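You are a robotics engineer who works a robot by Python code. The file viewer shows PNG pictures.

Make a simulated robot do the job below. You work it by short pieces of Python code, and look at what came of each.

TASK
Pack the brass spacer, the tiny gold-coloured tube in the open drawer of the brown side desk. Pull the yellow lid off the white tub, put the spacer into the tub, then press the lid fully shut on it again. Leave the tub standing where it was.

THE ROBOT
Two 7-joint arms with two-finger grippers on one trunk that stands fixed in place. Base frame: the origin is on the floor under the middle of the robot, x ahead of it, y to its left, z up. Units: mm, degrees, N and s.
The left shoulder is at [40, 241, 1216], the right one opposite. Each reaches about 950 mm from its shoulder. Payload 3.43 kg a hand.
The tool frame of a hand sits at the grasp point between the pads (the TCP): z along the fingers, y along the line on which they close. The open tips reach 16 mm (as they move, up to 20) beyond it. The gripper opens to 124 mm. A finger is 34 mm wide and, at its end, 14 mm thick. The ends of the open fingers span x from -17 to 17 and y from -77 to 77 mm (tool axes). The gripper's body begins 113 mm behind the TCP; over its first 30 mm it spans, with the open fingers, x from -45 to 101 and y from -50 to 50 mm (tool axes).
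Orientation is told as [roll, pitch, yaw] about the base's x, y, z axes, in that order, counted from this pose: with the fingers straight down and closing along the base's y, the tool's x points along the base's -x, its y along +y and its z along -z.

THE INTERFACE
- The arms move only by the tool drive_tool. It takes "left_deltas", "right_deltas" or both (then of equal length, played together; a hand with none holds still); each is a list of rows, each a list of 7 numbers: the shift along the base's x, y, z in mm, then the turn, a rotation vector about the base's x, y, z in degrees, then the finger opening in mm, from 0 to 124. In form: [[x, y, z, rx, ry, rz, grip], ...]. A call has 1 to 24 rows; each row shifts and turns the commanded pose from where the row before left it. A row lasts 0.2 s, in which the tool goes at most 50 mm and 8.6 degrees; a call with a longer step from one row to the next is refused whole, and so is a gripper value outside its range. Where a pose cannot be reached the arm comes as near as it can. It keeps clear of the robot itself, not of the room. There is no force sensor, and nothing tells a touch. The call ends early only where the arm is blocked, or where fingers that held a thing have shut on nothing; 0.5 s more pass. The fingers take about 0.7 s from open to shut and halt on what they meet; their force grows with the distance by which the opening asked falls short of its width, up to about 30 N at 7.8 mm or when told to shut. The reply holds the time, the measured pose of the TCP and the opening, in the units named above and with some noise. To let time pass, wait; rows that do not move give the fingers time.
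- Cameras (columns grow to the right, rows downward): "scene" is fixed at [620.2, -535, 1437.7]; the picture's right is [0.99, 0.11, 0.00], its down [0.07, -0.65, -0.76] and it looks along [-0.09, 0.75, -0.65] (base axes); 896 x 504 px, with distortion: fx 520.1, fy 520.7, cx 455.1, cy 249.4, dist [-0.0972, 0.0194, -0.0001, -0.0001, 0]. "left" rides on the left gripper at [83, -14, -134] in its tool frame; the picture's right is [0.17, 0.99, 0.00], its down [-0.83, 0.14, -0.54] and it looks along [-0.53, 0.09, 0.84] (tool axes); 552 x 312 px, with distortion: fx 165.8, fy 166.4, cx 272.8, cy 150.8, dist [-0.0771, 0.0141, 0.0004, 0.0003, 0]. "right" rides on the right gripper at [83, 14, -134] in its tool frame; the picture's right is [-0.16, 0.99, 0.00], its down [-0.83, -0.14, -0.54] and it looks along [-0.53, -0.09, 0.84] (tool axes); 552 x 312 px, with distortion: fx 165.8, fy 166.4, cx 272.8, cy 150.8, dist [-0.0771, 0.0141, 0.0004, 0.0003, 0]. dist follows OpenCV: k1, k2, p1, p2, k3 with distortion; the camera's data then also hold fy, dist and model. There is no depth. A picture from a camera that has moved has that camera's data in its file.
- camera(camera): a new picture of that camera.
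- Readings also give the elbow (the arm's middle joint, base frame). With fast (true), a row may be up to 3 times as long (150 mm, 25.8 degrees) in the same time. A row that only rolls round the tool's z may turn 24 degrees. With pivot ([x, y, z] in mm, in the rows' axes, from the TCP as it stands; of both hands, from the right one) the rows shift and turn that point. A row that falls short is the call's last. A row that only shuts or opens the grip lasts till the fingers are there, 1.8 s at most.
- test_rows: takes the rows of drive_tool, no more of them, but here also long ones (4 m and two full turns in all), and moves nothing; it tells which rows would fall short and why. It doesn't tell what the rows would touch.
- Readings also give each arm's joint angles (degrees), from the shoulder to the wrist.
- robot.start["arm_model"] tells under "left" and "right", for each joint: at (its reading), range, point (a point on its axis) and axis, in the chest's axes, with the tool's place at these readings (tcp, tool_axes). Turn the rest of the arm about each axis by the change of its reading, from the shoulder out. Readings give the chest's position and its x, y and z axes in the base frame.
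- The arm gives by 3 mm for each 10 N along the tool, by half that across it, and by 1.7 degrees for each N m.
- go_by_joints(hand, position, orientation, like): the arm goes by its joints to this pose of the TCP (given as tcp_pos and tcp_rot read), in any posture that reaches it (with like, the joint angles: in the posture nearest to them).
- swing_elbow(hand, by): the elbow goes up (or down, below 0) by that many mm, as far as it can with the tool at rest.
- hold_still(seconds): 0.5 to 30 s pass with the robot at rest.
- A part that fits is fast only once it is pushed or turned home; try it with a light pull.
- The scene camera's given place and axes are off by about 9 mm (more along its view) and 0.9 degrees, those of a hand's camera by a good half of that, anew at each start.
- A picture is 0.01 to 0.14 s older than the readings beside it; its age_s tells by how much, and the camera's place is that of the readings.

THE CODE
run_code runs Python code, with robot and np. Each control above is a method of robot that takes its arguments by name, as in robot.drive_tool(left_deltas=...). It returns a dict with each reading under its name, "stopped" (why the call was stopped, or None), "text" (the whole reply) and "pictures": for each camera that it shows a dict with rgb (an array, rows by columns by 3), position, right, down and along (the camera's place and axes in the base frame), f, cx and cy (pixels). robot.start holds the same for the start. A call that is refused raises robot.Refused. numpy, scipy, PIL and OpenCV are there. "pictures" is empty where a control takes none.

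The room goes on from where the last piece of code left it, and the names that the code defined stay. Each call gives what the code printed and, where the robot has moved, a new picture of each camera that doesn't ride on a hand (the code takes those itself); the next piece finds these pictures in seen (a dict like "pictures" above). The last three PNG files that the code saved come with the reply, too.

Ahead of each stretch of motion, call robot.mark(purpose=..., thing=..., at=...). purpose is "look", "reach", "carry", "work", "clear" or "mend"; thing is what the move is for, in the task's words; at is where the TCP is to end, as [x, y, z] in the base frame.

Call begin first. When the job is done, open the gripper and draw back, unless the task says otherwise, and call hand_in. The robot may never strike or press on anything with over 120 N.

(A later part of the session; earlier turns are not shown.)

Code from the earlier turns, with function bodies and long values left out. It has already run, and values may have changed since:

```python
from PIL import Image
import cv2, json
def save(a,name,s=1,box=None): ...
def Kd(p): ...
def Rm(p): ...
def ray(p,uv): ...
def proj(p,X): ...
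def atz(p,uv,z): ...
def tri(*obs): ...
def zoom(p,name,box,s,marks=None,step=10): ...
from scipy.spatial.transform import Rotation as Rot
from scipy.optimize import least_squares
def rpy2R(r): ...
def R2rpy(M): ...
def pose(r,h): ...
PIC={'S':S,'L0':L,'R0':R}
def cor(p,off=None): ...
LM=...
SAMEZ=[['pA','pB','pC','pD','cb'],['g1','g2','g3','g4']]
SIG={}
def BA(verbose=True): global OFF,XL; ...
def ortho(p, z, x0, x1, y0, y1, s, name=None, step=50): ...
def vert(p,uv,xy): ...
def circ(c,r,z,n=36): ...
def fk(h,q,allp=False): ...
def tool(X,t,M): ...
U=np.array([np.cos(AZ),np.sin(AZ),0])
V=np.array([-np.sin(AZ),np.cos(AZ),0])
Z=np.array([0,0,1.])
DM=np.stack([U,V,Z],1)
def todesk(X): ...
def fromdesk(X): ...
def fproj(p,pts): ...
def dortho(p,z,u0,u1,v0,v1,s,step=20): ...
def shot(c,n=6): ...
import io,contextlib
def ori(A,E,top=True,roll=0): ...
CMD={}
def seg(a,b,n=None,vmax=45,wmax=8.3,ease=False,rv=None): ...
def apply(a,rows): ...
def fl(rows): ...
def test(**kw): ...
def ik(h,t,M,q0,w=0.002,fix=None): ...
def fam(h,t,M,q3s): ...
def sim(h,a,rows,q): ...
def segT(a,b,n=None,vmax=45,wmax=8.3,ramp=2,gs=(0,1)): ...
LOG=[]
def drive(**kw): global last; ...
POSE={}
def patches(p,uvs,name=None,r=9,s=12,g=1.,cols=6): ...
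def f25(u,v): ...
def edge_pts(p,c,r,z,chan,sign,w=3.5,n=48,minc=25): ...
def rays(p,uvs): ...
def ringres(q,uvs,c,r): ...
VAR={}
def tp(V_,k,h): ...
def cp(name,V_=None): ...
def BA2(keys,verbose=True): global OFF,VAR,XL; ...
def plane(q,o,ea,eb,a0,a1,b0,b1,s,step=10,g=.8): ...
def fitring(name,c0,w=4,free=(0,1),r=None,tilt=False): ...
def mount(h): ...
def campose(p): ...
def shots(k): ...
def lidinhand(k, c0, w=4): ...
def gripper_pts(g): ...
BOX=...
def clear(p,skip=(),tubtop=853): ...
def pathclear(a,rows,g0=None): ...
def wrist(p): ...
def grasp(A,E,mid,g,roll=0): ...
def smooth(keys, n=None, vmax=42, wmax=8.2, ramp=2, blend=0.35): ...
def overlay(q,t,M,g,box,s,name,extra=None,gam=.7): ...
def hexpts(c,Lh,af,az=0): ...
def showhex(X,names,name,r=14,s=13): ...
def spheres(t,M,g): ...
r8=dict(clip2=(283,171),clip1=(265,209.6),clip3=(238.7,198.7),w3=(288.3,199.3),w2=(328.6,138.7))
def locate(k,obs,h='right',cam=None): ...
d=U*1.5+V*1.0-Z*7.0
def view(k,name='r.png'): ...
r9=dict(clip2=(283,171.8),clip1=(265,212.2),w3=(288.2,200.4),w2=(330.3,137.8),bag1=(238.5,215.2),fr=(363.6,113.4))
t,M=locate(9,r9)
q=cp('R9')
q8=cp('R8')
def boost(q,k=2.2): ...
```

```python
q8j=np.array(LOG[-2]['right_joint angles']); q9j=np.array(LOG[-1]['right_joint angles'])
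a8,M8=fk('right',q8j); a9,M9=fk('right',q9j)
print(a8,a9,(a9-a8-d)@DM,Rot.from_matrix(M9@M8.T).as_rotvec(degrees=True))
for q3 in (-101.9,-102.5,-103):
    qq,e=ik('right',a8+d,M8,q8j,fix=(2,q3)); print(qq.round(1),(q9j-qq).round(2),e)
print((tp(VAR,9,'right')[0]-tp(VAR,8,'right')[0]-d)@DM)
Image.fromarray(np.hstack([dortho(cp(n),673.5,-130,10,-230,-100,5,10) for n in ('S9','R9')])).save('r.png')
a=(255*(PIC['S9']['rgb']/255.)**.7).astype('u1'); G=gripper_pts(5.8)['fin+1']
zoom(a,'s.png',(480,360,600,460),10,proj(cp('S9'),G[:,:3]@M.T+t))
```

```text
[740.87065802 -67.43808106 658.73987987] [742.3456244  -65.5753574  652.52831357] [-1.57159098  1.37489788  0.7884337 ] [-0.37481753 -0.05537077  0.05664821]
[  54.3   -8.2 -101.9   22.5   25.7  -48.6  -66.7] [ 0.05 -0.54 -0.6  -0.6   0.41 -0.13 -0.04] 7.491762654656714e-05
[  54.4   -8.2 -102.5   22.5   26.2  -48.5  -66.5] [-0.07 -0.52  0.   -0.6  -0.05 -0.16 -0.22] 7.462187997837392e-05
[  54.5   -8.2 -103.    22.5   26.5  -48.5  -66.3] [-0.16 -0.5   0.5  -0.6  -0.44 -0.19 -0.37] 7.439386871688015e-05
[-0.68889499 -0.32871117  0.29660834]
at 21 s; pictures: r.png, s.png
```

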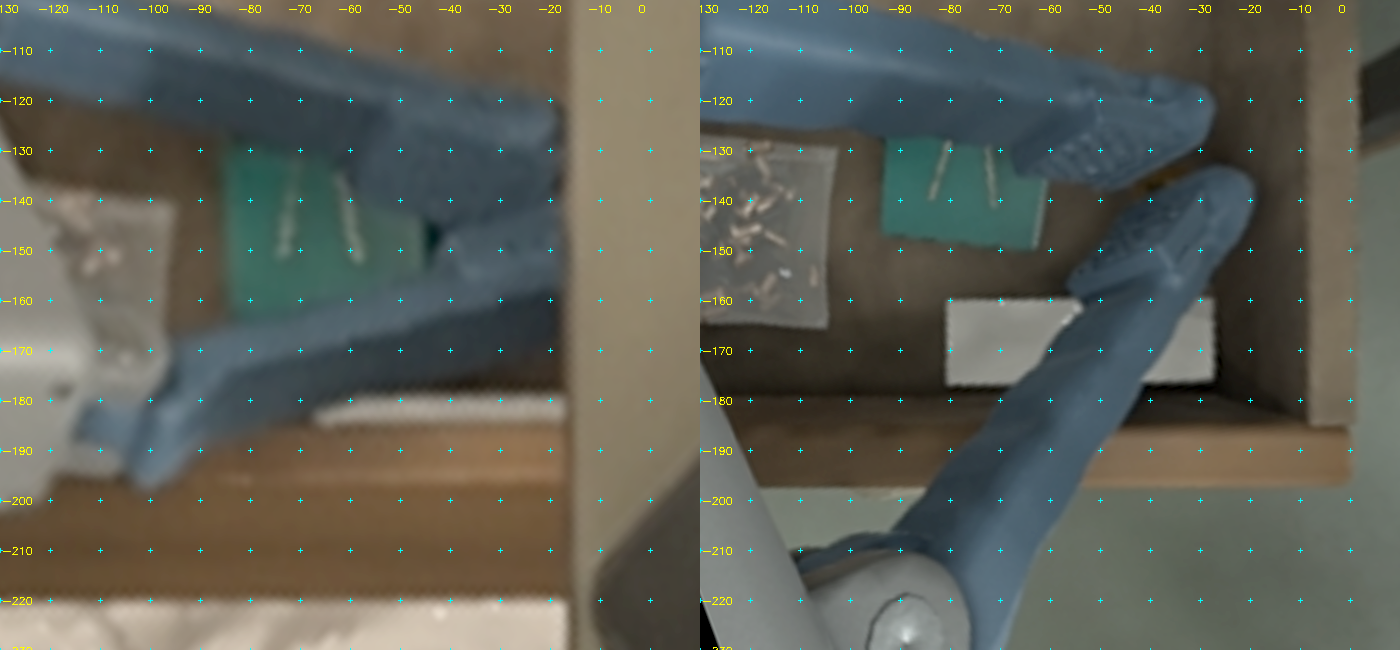

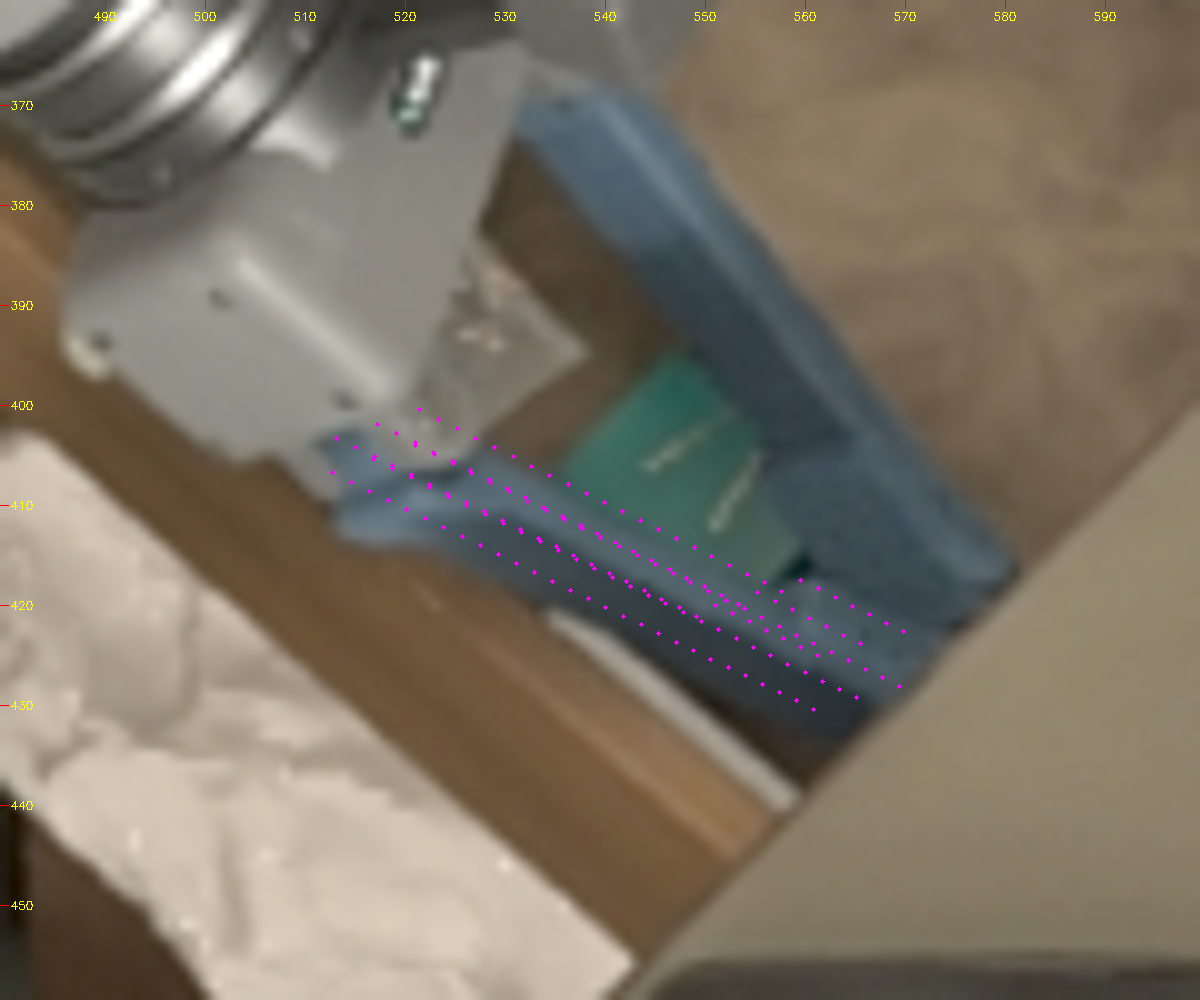

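```python
d=-CMD['right'][1][:,2]*14+Z*2
robot.mark(purpose='carry',thing='brass spacer',at=[float(x) for x in CMD['right'][0]+d])
drive(right=[[*(d*x),0,0,0,4.5] for x in (.15,.3,.35,.2)]); shots(10)
PIC['R10']=shot('right',10)
view(10); zoom(PIC['S10'],'s.png',(520,370,600,450),10); print(last['chest position'])
```

```text
stopped None t 22.1
left [696.7 329.7 774.1] err [ 2.1  3.1 -0.8] [-0.05 -0.31  0.02] grip 115.7 [60.5, 33.0, -63.4, 53.2, -136.8, 84.0, -36.6]
right [734.5 -63.1 663.8] err [ 0.6 -0.8 -0.5] [-0.39 -0.18 -0.07] grip 3.4 [55.5, -3.1, -101.1, 34.9, 26.5, -57.3, -62.8]
left cam-derived [697.  330.8 776.1] minus cmd [2.4 4.3 1.2] [-0.   -0.29  0.06]
right cam-derived [733.1 -62.  664.9] minus cmd [-0.8  0.3  0.5] [-0.44 -0.18  0.05]
[-0.3, 0.2, 1215.4]
at 22 s; pictures: scene, r.png, s.png
```

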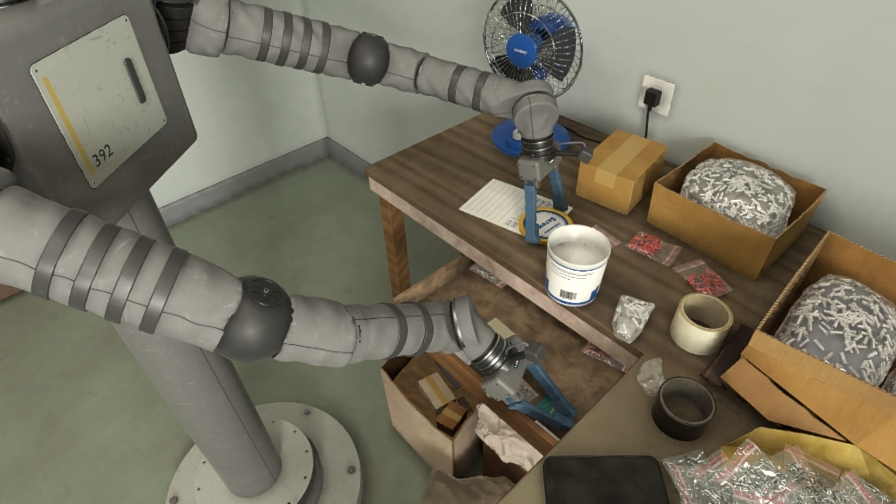

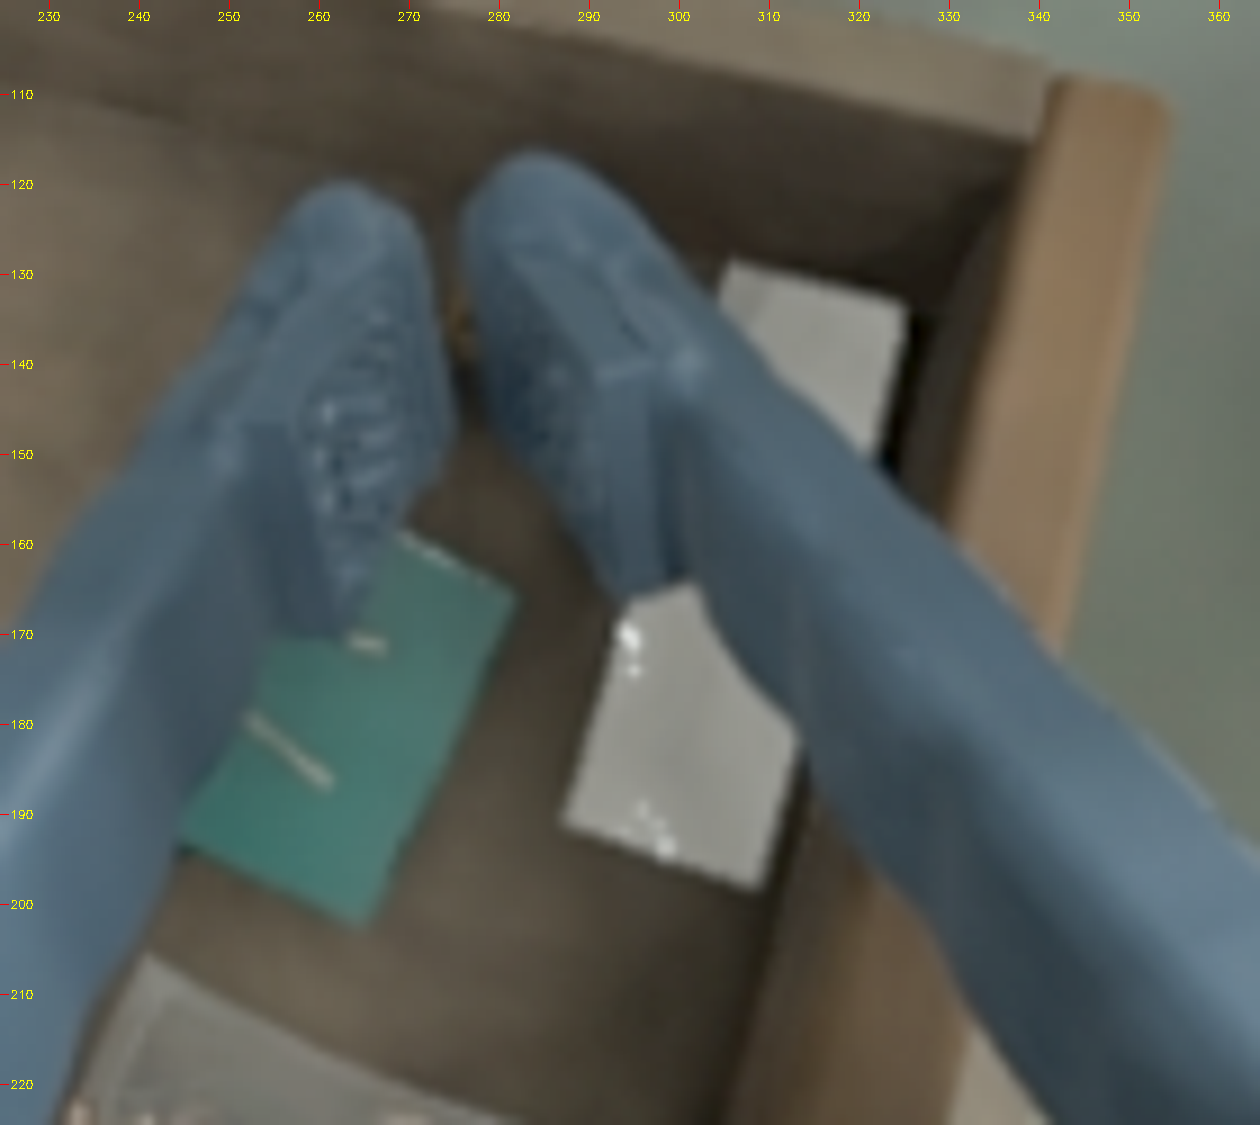

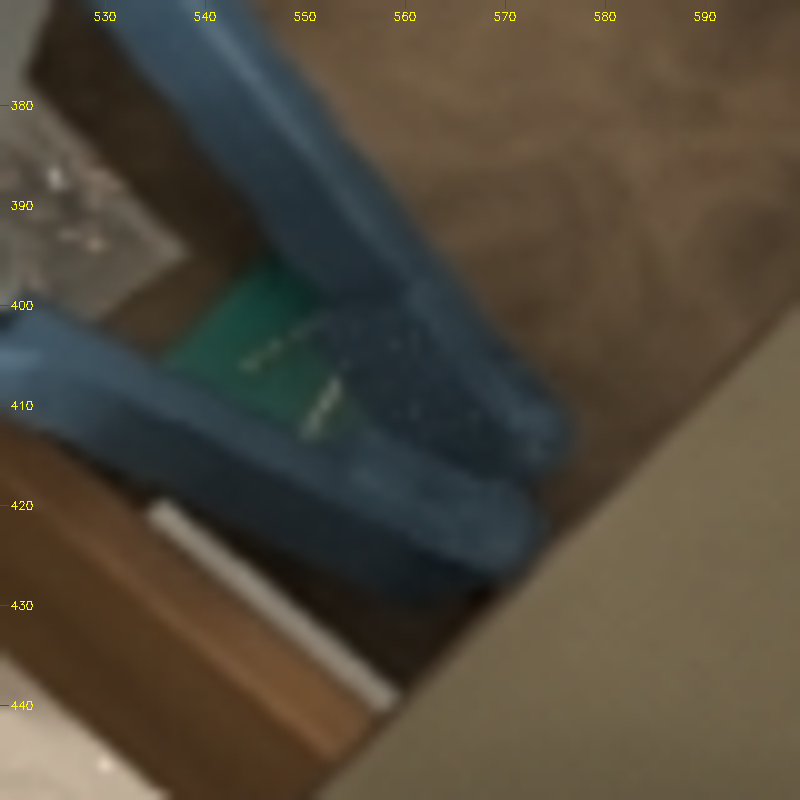

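```python
robot.mark(purpose='mend',thing='brass spacer',at=[float(x) for x in CMD['right'][0]+Z*3])
print(clear([CMD['right'][0]+Z*3,CMD['right'][1],22]))
drive(right=[[0,0,3,0,0,0,22],[0,0,0,0,0,0,22]]); shots(11)
PIC['R11']=shot('right',10)
view(11); zoom(PIC['S11'],'s.png',(520,370,600,450),10)
Image.fromarray(np.hstack([dortho(boost(x,1.6),636,-55,5,-160,-100,11,5) for x in (cp('R8'),cp('R11'))])).save('l.png')
lidinhand(11,np.array([697.5,331.2,760.8]),6)
```

```text
{'floor': (14.4, 'tip+1'), 'side': (8.8, 'tip+1'), 'front': (7.6, 'fin+1'), 'table': (51.4, 'fin+1'), 'desk': (109.3, 'tip-1'), 'clip': (0.9, 'tip-1'), 'gbox': (48.9, 'body'), 'bag': (133.7, 'fin-1'), 'tub': (120.5, 'body')}
stopped None t 22.9
left [696.8 329.7 774.1] err [ 2.2  3.1 -0.8] [-0.05 -0.31  0.02] grip 115.7 [60.6, 32.9, -63.4, 53.2, -136.8, 84.0, -36.6]
right [733.9 -62.8 666.9] err [ 0.  -0.5 -0.4] [-0.39 -0.18 -0.07] grip 21.6 [55.7, -2.7, -100.9, 35.8, 26.7, -57.9, -62.7]
left cam-derived [697.1 330.8 776.1] minus cmd [2.5 4.3 1.2] [-0.   -0.3   0.06]
right cam-derived [734.8 -62.4 666. ] minus cmd [ 0.9 -0.1 -1.3] [-0.54 -0.21 -0.02]
L11 centre [697.4 331.4 760.9] tilt [-0.4 -0.1] in hand [-3.2 -0.6 14.8] n 48 0.04
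at 23 s; pictures: scene, r.png, s.png, l.png
```

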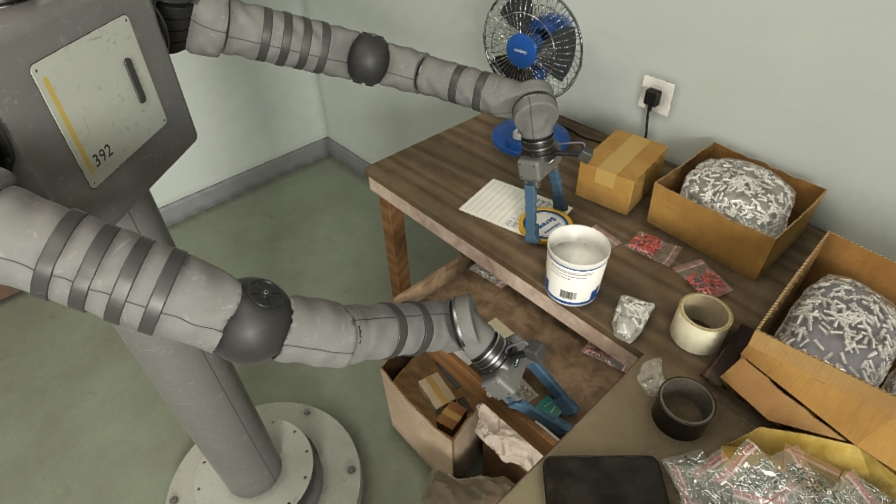

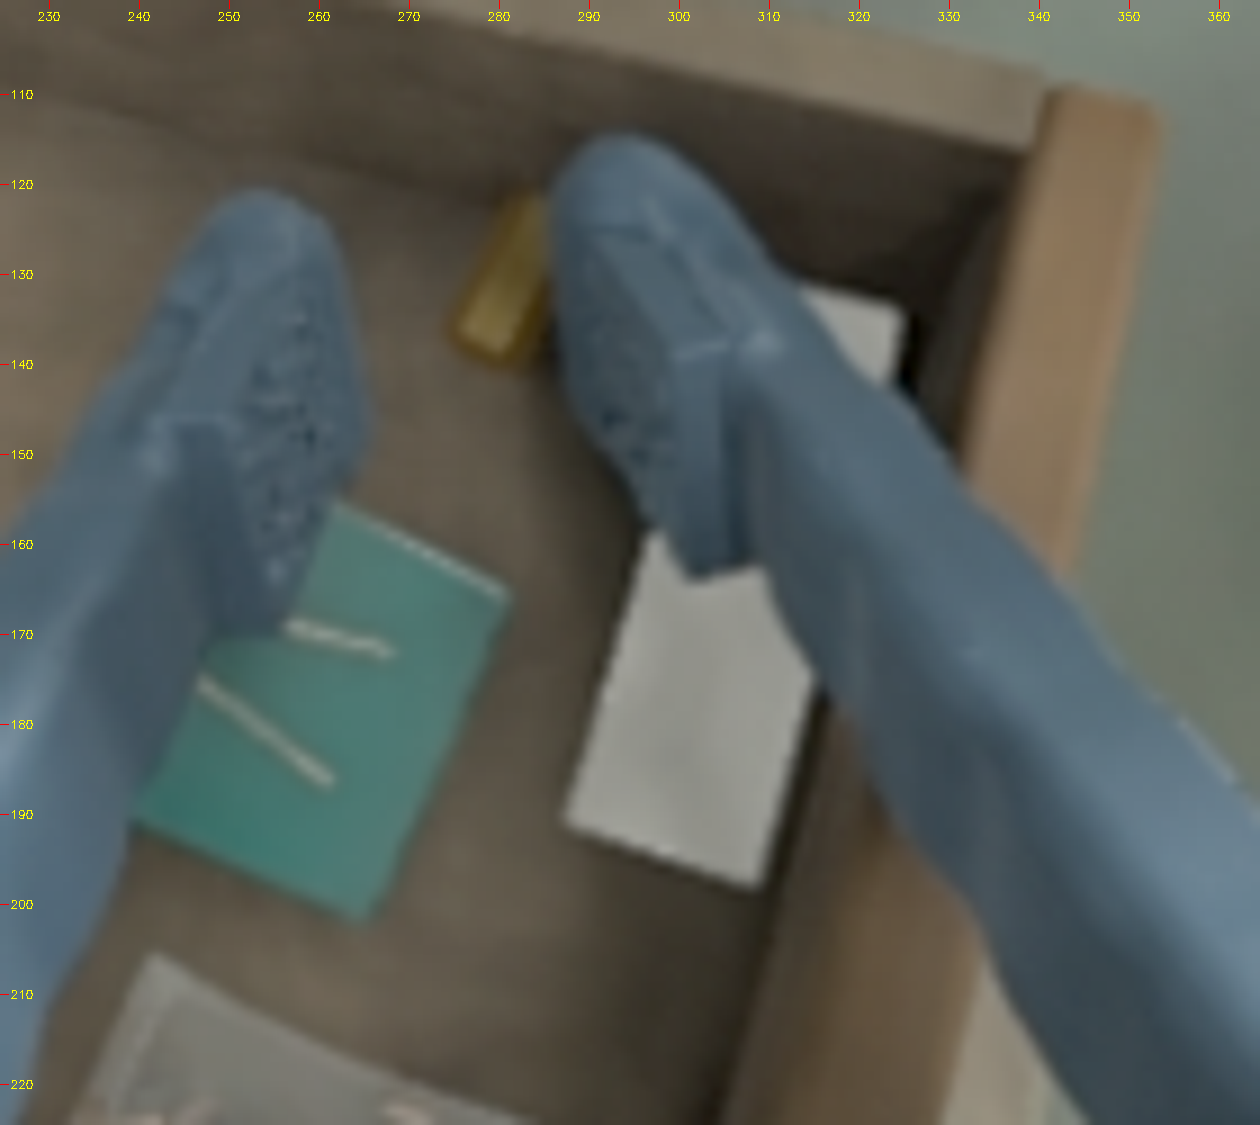

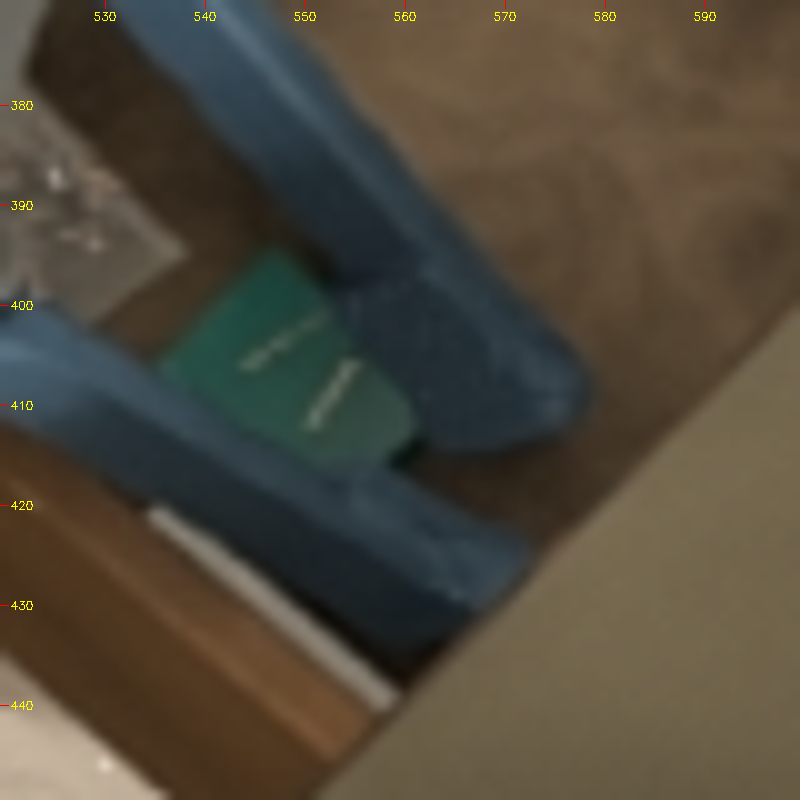

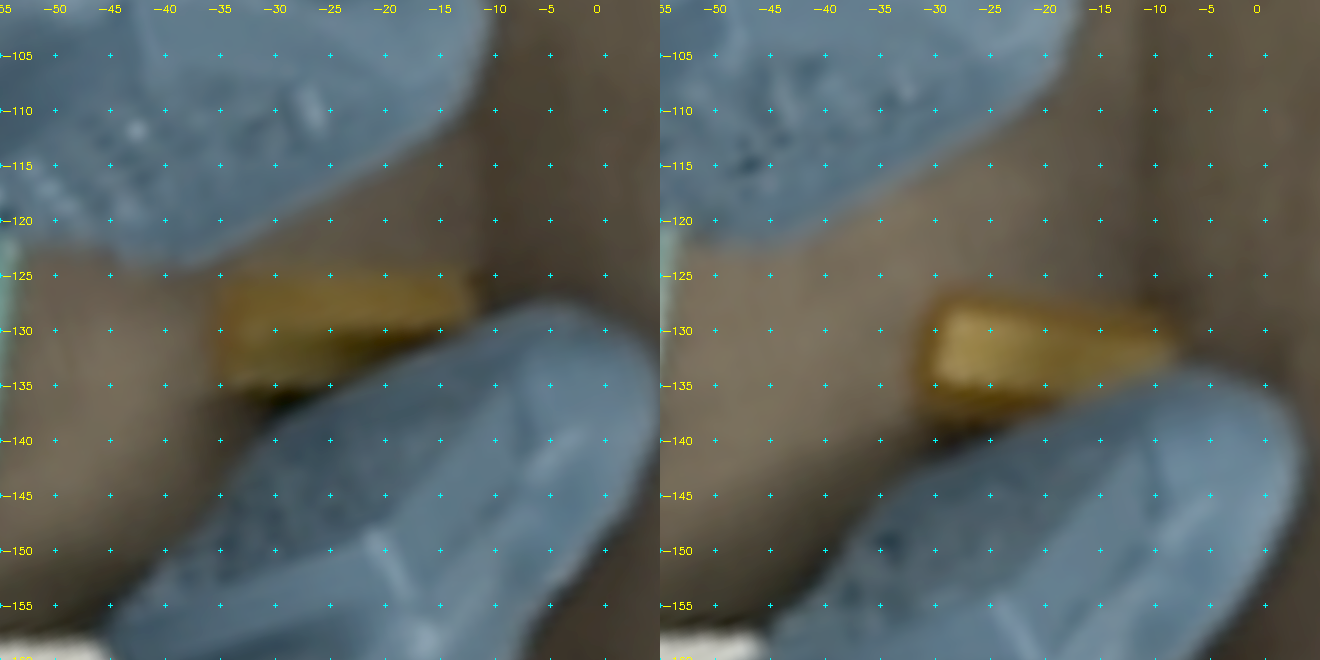

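```python
r11=dict(clip2=(281.8,165.8),clip1=(265.3,202.4),w3=(286.8,191.3),w2=(325.8,133.6),bag1=(241.2,205.1),fr=(354.6,111.9),clip3=(238.6,190.9),w4=(309.1,198.4))
r8.update(bag1=(240.3,213.8),fr=(360.1,115.3),w4=(311.2,207.1),clip1=(265.3,209.8),clip3=(238.9,198.8)); r9.update(w4=(312.6,208.6),fr=(363.9,113.0)); LM['fr']['R5']=(349.1,117.2)
LM['w4']={'R5':(308.4,193.1)}; SAMEZ[-1]=['w1','w2','w3','w4']
for k,dd in [('R8',r8),('R9',r9),('R11',r11)]:
    for n,uv in dd.items(): LM[n][k]=uv
for n in ('w2','w3','w4','clip1','clip2','bag1'): SIG[n]=.35
with contextlib.redirect_stdout(io.StringIO()): BA2([0,1,2,5,8,9,11])
for n in ['spacer','w1','w2','w3','w4','clip1','clip2','clip3','clip4','bag1','fr']: print(n,todesk(XL[n]).round(1),{k:(proj(cp(k),XL[n])[0]-uv).round(1).tolist() for k,uv in LM[n].items()})
for k,g in [(5,19.7),(8,15.2),(9,5.8),(11,21.6)]: print(k,VAR[('d',k,'right')].round(2),tp(VAR,k,'right')[0].round(1),spheres(*tp(VAR,k,'right'),g))
print(VAR['ring'],VAR[('o','right')])
Image.fromarray(np.hstack([dortho(boost(cp('R11'),1.7),z,-65,5,-165,-100,10,5) for z in (631,636.5)])).save('l.png')
showhex(hexpts([-20,-133.3,636.3],10,9,-5),['R11'],'r.png',r=16,s=20)
```

```text
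spacer [ -24.3 -131.2  636.9] {'R1': [0.3, 0.3], 'L1': [0.2, 0.1], 'R2': [-0.1, -0.4], 'L2': [-0.1, 0.3]}
w1 [  -9.1 -159.3  631.2] {'R1': [0.2, 0.3], 'L1': [0.2, 0.2], 'R2': [-0.2, -0.2], 'L2': [0.2, 0.0]}
w2 [  -8.5 -181.   631.3] {'R1': [0.1, 0.0], 'L1': [-0.2, -0.0], 'R2': [-0.1, 0.1], 'L2': [-0.1, -0.0], 'R5': [0.1, -0.2], 'R8': [0.1, -0.3], 'R9': [0.1, -0.1], 'R11': [-0.2, 0.5]}
w3 [ -81.1 -158.6  631. ] {'S': [0.1, -0.3], 'R5': [-0.1, -0.0], 'R8': [-0.1, -0.2], 'R9': [0.2, 0.0], 'R11': [0.1, 0.2]}
w4 [ -81.  -181.9  631.2] {'R5': [-0.1, -0.2], 'R8': [0.2, -0.2], 'R9': [-0.0, 0.0], 'R11': [-0.1, 0.4]}
clip1 [ -98.4 -140.7  631.1] {'S': [-0.3, -0.0], 'R5': [-0.0, 0.0], 'R8': [0.2, 0.4], 'R9': [-0.2, -0.2], 'R11': [-0.0, -0.3]}
clip2 [ -56.8 -145.3  632.5] {'S': [0.2, 0.0], 'R5': [0.3, 0.2], 'R8': [-0.2, 0.5], 'R9': [-0.1, -0.1], 'R11': [0.1, -0.5]}
clip3 [ -95.8 -114.3  645.1] {'S': [-0.3, 0.0], 'R5': [0.4, 1.1], 'R8': [-1.1, -0.3], 'R11': [0.3, -0.5]}
clip4 [ -54.  -119.4  644.2] {'S': [-0.5, 0.9], 'R5': [-1.3, -0.2], 'R2': [0.2, 0.1]}
bag1 [-109.7 -118.2  632.7] {'S': [0.5, 0.0], 'R5': [-0.2, -0.2], 'R8': [0.1, -0.2], 'R9': [0.1, 0.3], 'R11': [-0.0, 0.3]}
fr [   0.4 -197.   673.3] {'R1': [0.1, -0.3], 'L1': [0.2, -0.2], 'L2': [-0.1, -0.1], 'R5': [0.1, 0.2], 'R8': [0.0, 0.2], 'R9': [-0.1, 0.4], 'R11': [0.0, -0.5]}
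5 [-0.02  0.99  0.21  0.04 -0.08  0.07] [728.9 -58.5 688.6] {'Rlow': array([ -42. , -151.7,  673.8]), 'Rup': array([ -30.5, -146.2,  689.1]), 'Llow': array([ -56.8, -121.5,  673.8])}
8 [ 1.12  0.55  0.6   0.   -0.03 -0.08] [742.3 -64.9 659.7] {'Rlow': array([ -29.1, -146.2,  645.2]), 'Rup': array([ -17.5, -140.9,  660.6]), 'Llow': array([ -41.4, -119.8,  645.3])}
9 [-0.79  0.03 -0.42  0.   -0.04  0.06] [743.6 -64.8 653.8] {'Rlow': array([ -30.8, -141.4,  640.1]), 'Rup': array([ -19.3, -136.1,  655.6]), 'Llow': array([ -39.1, -123.5,  640. ])}
11 [-0.17 -0.66 -0.11  0.02  0.11 -0.04] [734.6 -63.1 665.9] {'Rlow': array([ -34.3, -152.6,  651.1]), 'Rup': array([ -22.8, -147.2,  666.6]), 'Llow': array([ -49.2, -120.3,  650.9])}
[744.46606924 160.73946019 855.94324269  48.35315234] [-3.43435283  5.63578776  7.55096421 -0.39518539  0.38085209 -0.23111046]
at 23 s; pictures: l.png, r.png
```

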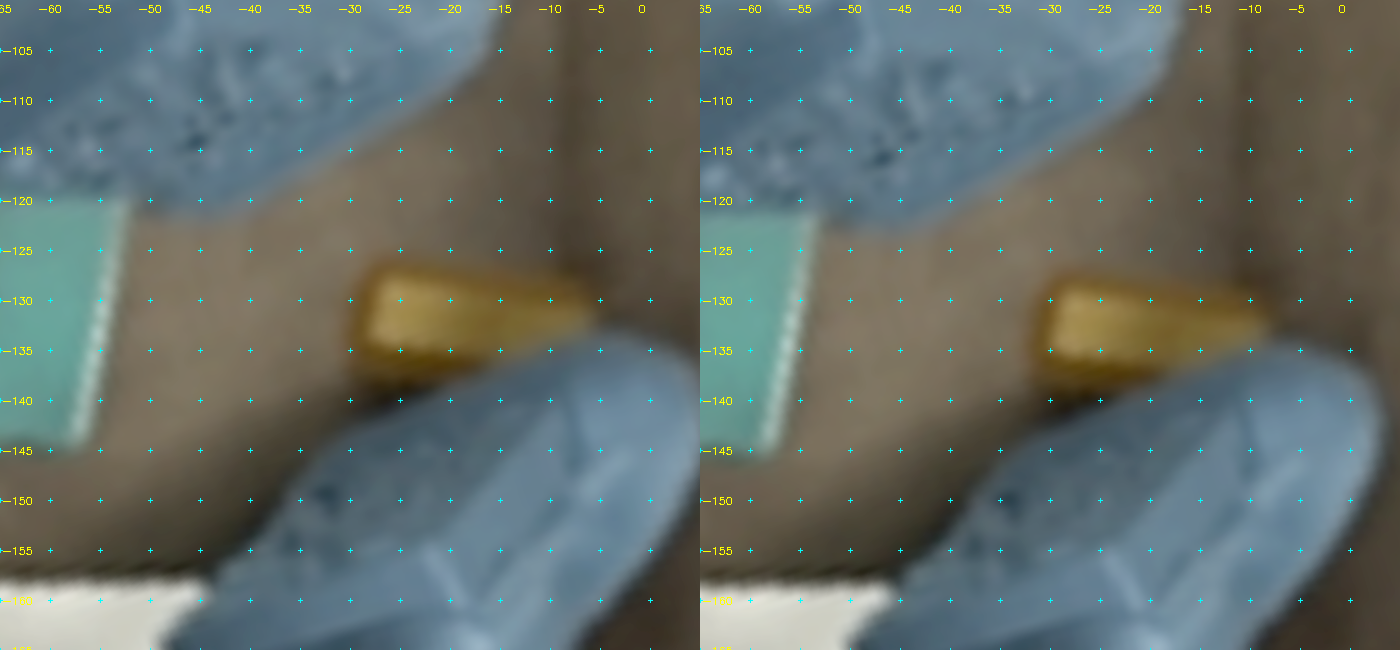

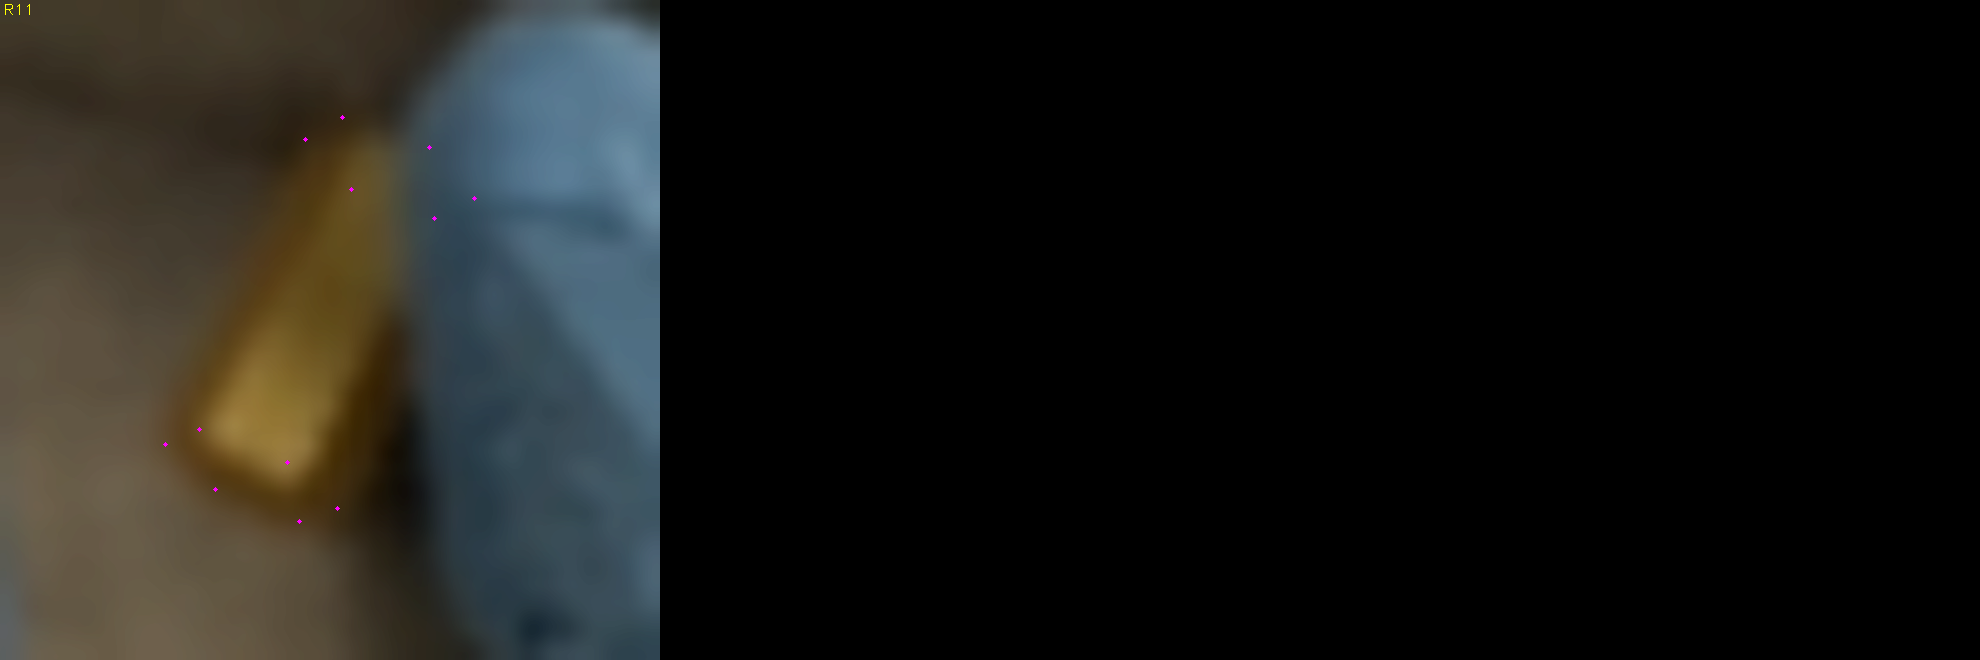

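```python
def gripper_pts(g):
    out={}
    th=np.arcsin((g/2+7-39)/118.2)
    for s in (-1,1):
        d=np.array([0,s*np.sin(th),np.cos(th)]); h=np.array([0,s*39,-104.]); nin=np.array([0,-s*np.cos(th),np.sin(th)])
        out['tip%+d'%s]=np.array([[*(h+118.2*d+[x,0,0]),7] for x in (-10,-5,0,5,10)])
        out['back%+d'%s]=np.array([[*(h+l*d+[x,0,0]-nin*6),2.5] for x in (-11.5,0,11.5) for l in (114,119)])
        out['fin%+d'%s]=np.array([[*(h+l*d+[x,0,0]+nin*y),2] for l in np.arange(4,112,3) for x in (-10,0,10) for y in (-7.5-max(0,(26-l)*.3),4 if l>82 else -1)])
    out['body']=np.array([[x,y,z,2] for x in (-22,0,22) for y in np.linspace(-48,48,7) for z in (-115,-125,-135,-145,-155)]+[[-43,y,z,2] for y in (-25,25) for z in (-115,-155)]+[[0,0,z,45] for z in (-185,-200,-230,-245)])
    out['cam']=np.array([[85,14,-134,22],[60,10,-150,10]])
    return out
BOX.pop('clip',None)
for i,(v0,v1,zt,u1) in enumerate([(-146,-139,635,-56),(-139,-132,638,-55.3),(-132,-125,641.5,-54.6),(-125,-114,645,-54)]): BOX['clip%d'%i]=([-99,v0,631],[u1,v1,zt])
BOX['wire']=([-86,-118,631],[-66,-98,656])
def atsphere(A,E,roll,c,g,side=1):
    M=ori(A,E,True,roll); return [fromdesk(c)-M@gripper_pts(g)['tip%+d'%side][0,:3],M,g]
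def near(p,lim=12): return {k:v for k,v in clear(p).items() if v[0]<lim}
print('was',near([*tp(VAR,9,'right'),5.8]),near([tp(VAR,9,'right')[0]+U*.7,tp(VAR,9,'right')[1],15]))
for A,E,ro in [(5,33,0),(10,33,0),(10,38,0),(15,33,0),(15,33,6),(15,38,6),(20,33,6),(20,38,8)]:
    a=atsphere(A,E,ro,[-24.5,-133.4,648.5],2); b=atsphere(A,E,ro,[-40,-133,648.5],2)
    print(A,E,ro,wrist(a).round(),spheres(*a)['Llow'],'\n   ',near(a,8),'\n   ',near(b,8))
```

```text
was {'floor': (1.4, 'tip-1'), 'side': (3.3, 'back+1'), 'front': (3.6, 'fin+1'), 'clip1': (11.1, 'fin-1'), 'clip2': (7.4, 'fin-1'), 'clip3': (1.1, 'fin-1'), 'wire': (0.3, 'fin-1')} {'floor': (0.7, 'tip-1'), 'side': (0.0, 'back+1'), 'front': (2.2, 'fin+1'), 'clip2': (6.7, 'fin-1'), 'clip3': (0.5, 'fin-1'), 'wire': (-0.3, 'fin-1')}
5 33 0 675.0 [ -35.8 -122.1  648.5] 
    {'side': (0.4, 'back+1'), 'front': (4.1, 'fin+1')} 
    {'front': (4.3, 'fin+1'), 'clip2': (1.4, 'tip-1'), 'clip3': (-2.6, 'tip-1'), 'wire': (0.6, 'fin-1')}
10 33 0 672.0 [ -36.8 -123.1  648.5] 
    {'side': (0.9, 'back+1'), 'front': (3.4, 'fin+1'), 'clip3': (7.5, 'fin-1')} 
    {'front': (3.6, 'fin+1'), 'clip1': (7.3, 'tip-1'), 'clip2': (0.7, 'tip-1'), 'clip3': (-3.1, 'tip-1'), 'wire': (2.0, 'fin-1')}
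10 38 0 672.0 [ -36.8 -123.1  648.5] 
    {'side': (0.0, 'back+1'), 'front': (7.6, 'fin+1')} 
    {'front': (7.9, 'fin+1'), 'clip1': (7.3, 'tip-1'), 'clip2': (0.7, 'tip-1'), 'clip3': (-3.1, 'tip-1'), 'wire': (1.9, 'fin-1')}
15 33 0 671.0 [ -37.6 -124.2  648.5] 
    {'side': (1.6, 'back+1'), 'front': (2.9, 'fin+1'), 'clip3': (6.9, 'fin-1')} 
    {'front': (3.1, 'fin+1'), 'clip1': (6.5, 'tip-1'), 'clip2': (0.2, 'tip-1'), 'clip3': (-3.4, 'tip-1'), 'wire': (3.3, 'fin-1')}
15 33 6 671.0 [ -37.  -123.5  649.9] 
    {'side': (-0.0, 'back+1'), 'front': (0.7, 'fin+1')} 
    {'front': (1.0, 'fin+1'), 'clip2': (1.8, 'tip-1'), 'clip3': (-1.9, 'tip-1'), 'wire': (2.7, 'fin-1')}
15 38 6 671.0 [ -37.  -123.5  649.8] 
    {'side': (-0.8, 'back+1'), 'front': (5.1, 'fin+1')} 
    {'front': (5.3, 'fin+1'), 'clip2': (1.8, 'tip-1'), 'clip3': (-1.9, 'tip-1'), 'wire': (2.6, 'fin-1')}
20 33 6 672.0 [ -37.8 -124.7  649.9] 
    {'side': (0.6, 'back+1'), 'front': (0.4, 'fin+1')} 
    {'front': (0.6, 'fin+1'), 'clip1': (7.3, 'tip-1'), 'clip2': (1.5, 'tip-1'), 'clip3': (-2.1, 'tip-1'), 'wire': (4.3, 'fin-1')}
20 38 8 672.0 [ -37.6 -124.3  650.3] 
    {'side': (-0.6, 'back+1'), 'front': (4.2, 'fin+1')} 
    {'front': (4.4, 'fin+1'), 'clip1': (7.9, 'tip-1'), 'clip2': (2.0, 'tip-1'), 'clip3': (-1.7, 'tip-1'), 'wire': (3.7, 'fin-1')}
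at 23 s; pictures: none, as the robot has not moved
```

```python
t,M=tp(VAR,11,'right'); CMD['right']=[t,M,22]
hov=atsphere(10,37,0,[-27,-133.4,653.5],2)
rr=segT(CMD['right'],hov,n=5,ramp=1,gs=(0,.3))
for r,dz in zip(rr,[2,1.5,0,-1.5,-2]): r[2]+=dz
print({k:v for k,v in pathclear(CMD['right'],rr).items() if v[0]<10})
print({k:v for k,v in pathclear(CMD['right'],[r[:6]+[22 if i<3 else 8] for i,r in enumerate(rr)]).items() if v[0]<10})
r=test(right=rr)
def track(k,names=('clip1','clip2','clip3','w1','w2','w3','w4','fr','bag1'),name='s.png'):
    q=cp('R%d'%k); patches(q,{n:proj(q,XL[n])[0] for n in names},name,g=.7,cols=5,r=7,s=18)
if 'every row' in r['text']:
    robot.mark(purpose='mend',thing='brass spacer',at=[float(x) for x in hov[0]])
    drive(right=rr); shots(12); PIC['R12']=shot('right',10)
    print(spheres(*POSE[12]['right'],last['right_grip_width']),last['chest position'])
    a=PIC['R12']['rgb']; zoom((255*(a/255.)**.65).astype('u1'),'r.png',(200,100,360,235),8); track(12)
```

```text
{'side': (2.7, 'back+1', 5), 'front': (5.9, 'fin+1', 1), 'clip2': (5.4, 'tip-1', 1), 'clip3': (1.6, 'tip-1', 1), 'wire': (3.5, 'fin-1', 1)}
{'side': (-1.8, 'back+1', 3), 'front': (5.3, 'fin+1', 1), 'clip2': (5.6, 'tip-1', 1), 'clip3': (1.2, 'tip-1', 1), 'wire': (3.1, 'fin-1', 1)}
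every row is in reach
stopped None t 24.6
left [696.7 329.7 774.1] err [ 2.1  3.1 -0.8] [-0.01 -0.22  0.02] grip 115.7 [60.5, 32.9, -63.4, 53.2, -136.8, 84.0, -36.6]
right [745.2 -65.8 668.5] err [-1.5 -2.4  1. ] [0.15 0.53 0.12] grip 0.2 [60.4, 8.7, -111.1, 47.4, 11.8, -33.3, -69.0]
left cam-derived [697.  330.8 776.1] minus cmd [2.4 4.3 1.2] [ 0.   -0.29  0.06]
right cam-derived [745.4 -63.1 669.5] minus cmd [-1.3  0.4  1.9] [0.14 0.36 0.08]
{'Rlow': array([ -29.2, -133.6,  655.6]), 'Rup': array([ -21.4, -124.3,  671.5]), 'Llow': array([ -40.1, -124.5,  655.6])} [-0.3, 0.2, 1215.4]
at 25 s; pictures: scene, r.png, s.png
```

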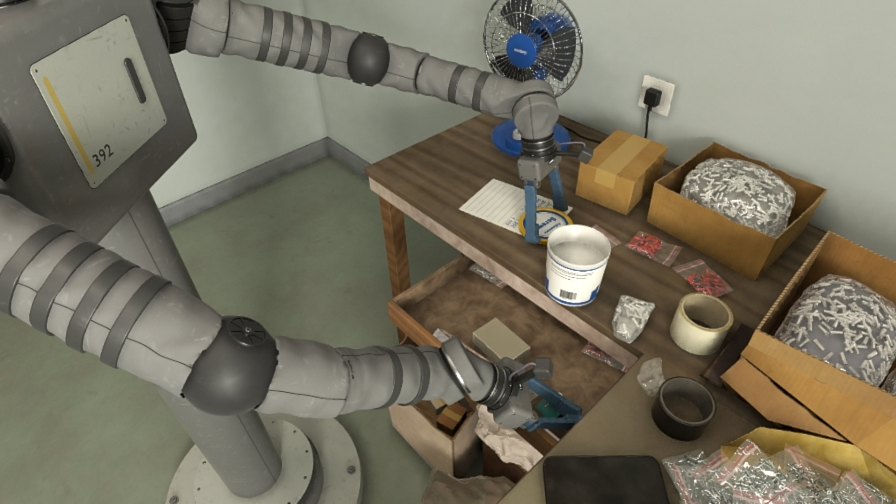

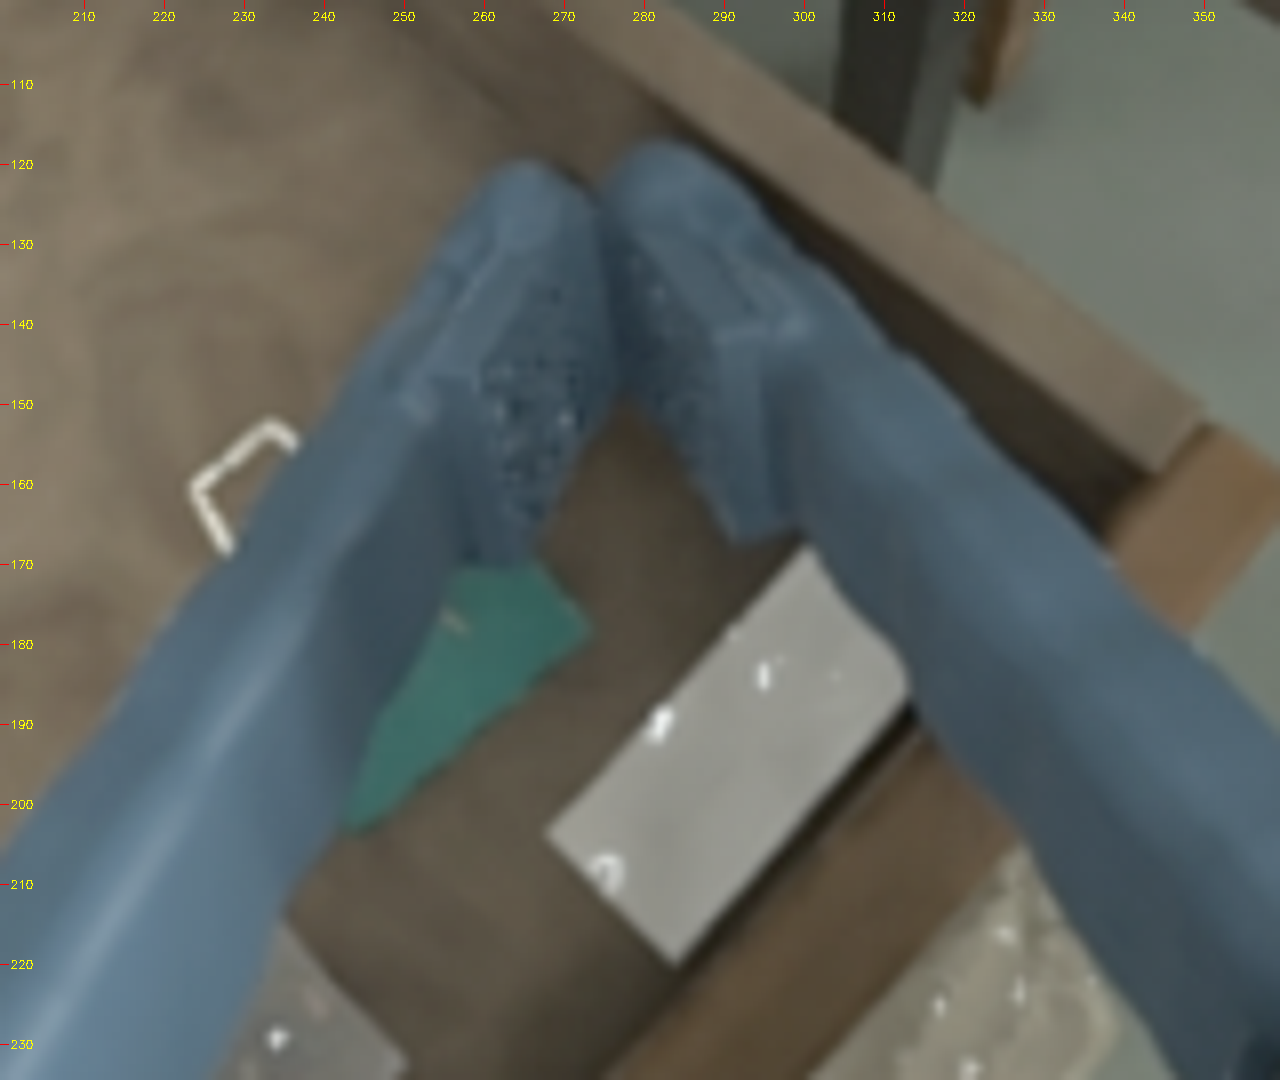

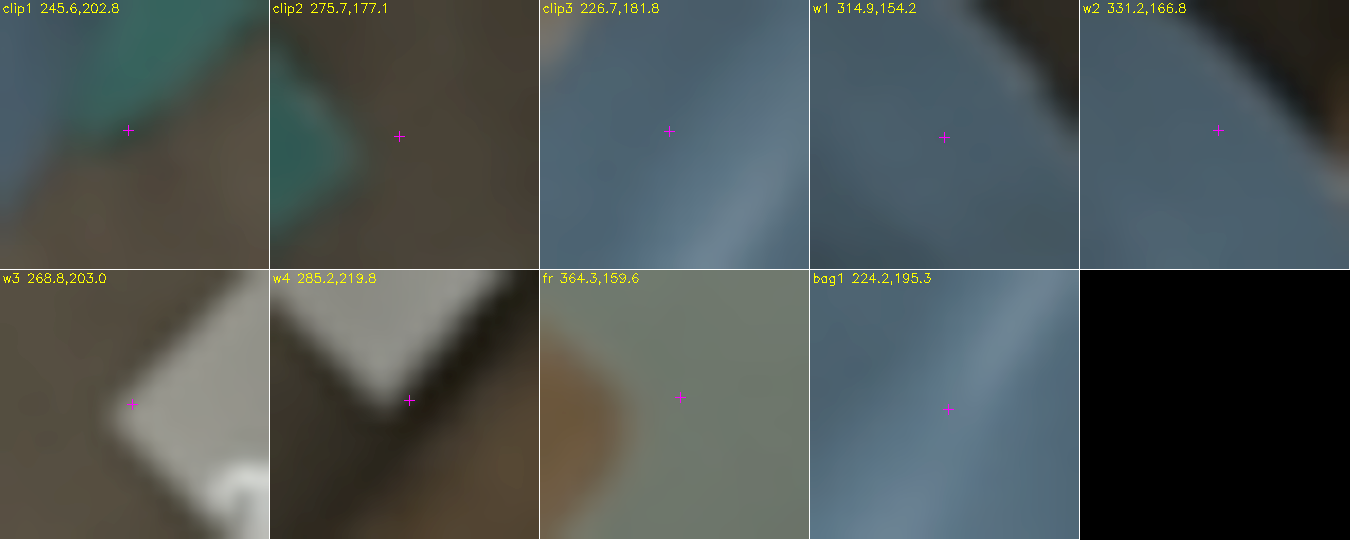

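```python
def fpatch(q,c,z,r=16,s=2):
    A,B=np.meshgrid(np.arange(-r,r,1/s)+c[0],np.arange(-r,r,1/s)+c[1])
    u,v=fproj(q,fromdesk(np.stack([A.ravel(),B.ravel(),np.full(A.size,z)],1)))
    im=cv2.remap(q['rgb'].astype('f4'),u.reshape(A.shape).astype('f4'),v.reshape(A.shape).astype('f4'),cv2.INTER_CUBIC)
    blue=((im[...,2]-im[...,0])>12).mean(); g=np.log(im.mean(2)+5); g=cv2.GaussianBlur(g,(0,0),1.5)-cv2.GaussianBlur(g,(0,0),9)
    return g.astype('f4'),blue
def texobs(k,ref='R11'):
    obs={}; q=cp('R%d'%k); q0=cp(ref)
    for c,z in [((u,v),631) for u in (-35,-65,-95,-125) for v in (-75,-50,-25)]+[((-25,5),632.5),((-85,5),632.5),((-81,-170),631.2),((-130,-140),632.5)]:
        a,b1=fpatch(q0,c,z); b,b2=fpatch(q,c,z)
        if max(b1,b2)>0.002: continue
        try: cc,W=cv2.findTransformECC(a,b,np.eye(2,3,dtype='f4'),cv2.MOTION_TRANSLATION,(3,100,1e-6),None,1)
        except Exception: continue
        if cc<.8: continue
        n='t%d_%d'%c; XL[n]=fromdesk([*c,z]); obs[n]=proj(q,fromdesk([c[0]+W[0,2]/2,c[1]+W[1,2]/2,z]))[0]
    return obs
r12=dict(w3=(267.2,203.7),w4=(283.9,220.5),clip2=(273.9,178.2),fr=(362.3,161.3))
t,M=locate(12,r12); print(spheres(t,M,.2))
o=texobs(12); print(list(o)); t,M=locate(12,{**r12,**o}); print(t,spheres(t,M,.2),near([t,M,.2]))
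overlay(cp('S12'),t,M,.2,(520,370,600,450),12,'s.png',hexpts([-20.6,-133.7,636.3],10,9.5,-5))
overlay(cp('R12'),t,M,.2,(240,105,320,185),12,'r.png',hexpts([-20.6,-133.7,636.3],10,9.5,-5))
```

```text
d [ 1.04 -1.53  0.54 -0.01  0.01  0.02] res [ 0.2  0.2 -0.3  0.2  0.4 -0.2 -0.  -0.3]
{'Rlow': array([ -27.4, -134.1,  656.1]), 'Rup': array([ -19.6, -124.8,  672. ]), 'Llow': array([ -38.3, -125. ,  656.2])}
['t-35_-50', 't-35_-25', 't-65_-50', 't-65_-25', 't-95_-50', 't-95_-25', 't-125_-50', 't-125_-25', 't-25_5', 't-85_5', 't-81_-170']
d [ 1.12 -1.6  -0.2  -0.05  0.04  0.  ] res [-0.   0.3 -0.4  0.3  0.2 -0.2  0.2 -0.5 -0.   0.1  0.1  0.1  0.1  0.1  0.1 -0.   0.  -0.1  0.1  0.   0.  -0.1  0.1 -0.1 -0.1  0.2 -0.1  0.1 -0.2 -0. ]
[746.51870828 -64.65639415 669.28659681] {'Rlow': array([ -27.3, -134.1,  655.4]), 'Rup': array([ -19.5, -124.8,  671.3]), 'Llow': array([ -38.2, -125. ,  655.4])} {'side': (2.9, 'back+1'), 'front': (11.8, 'fin+1'), 'clip3': (11.3, 'back-1')}
at 25 s; pictures: s.png, r.png
```

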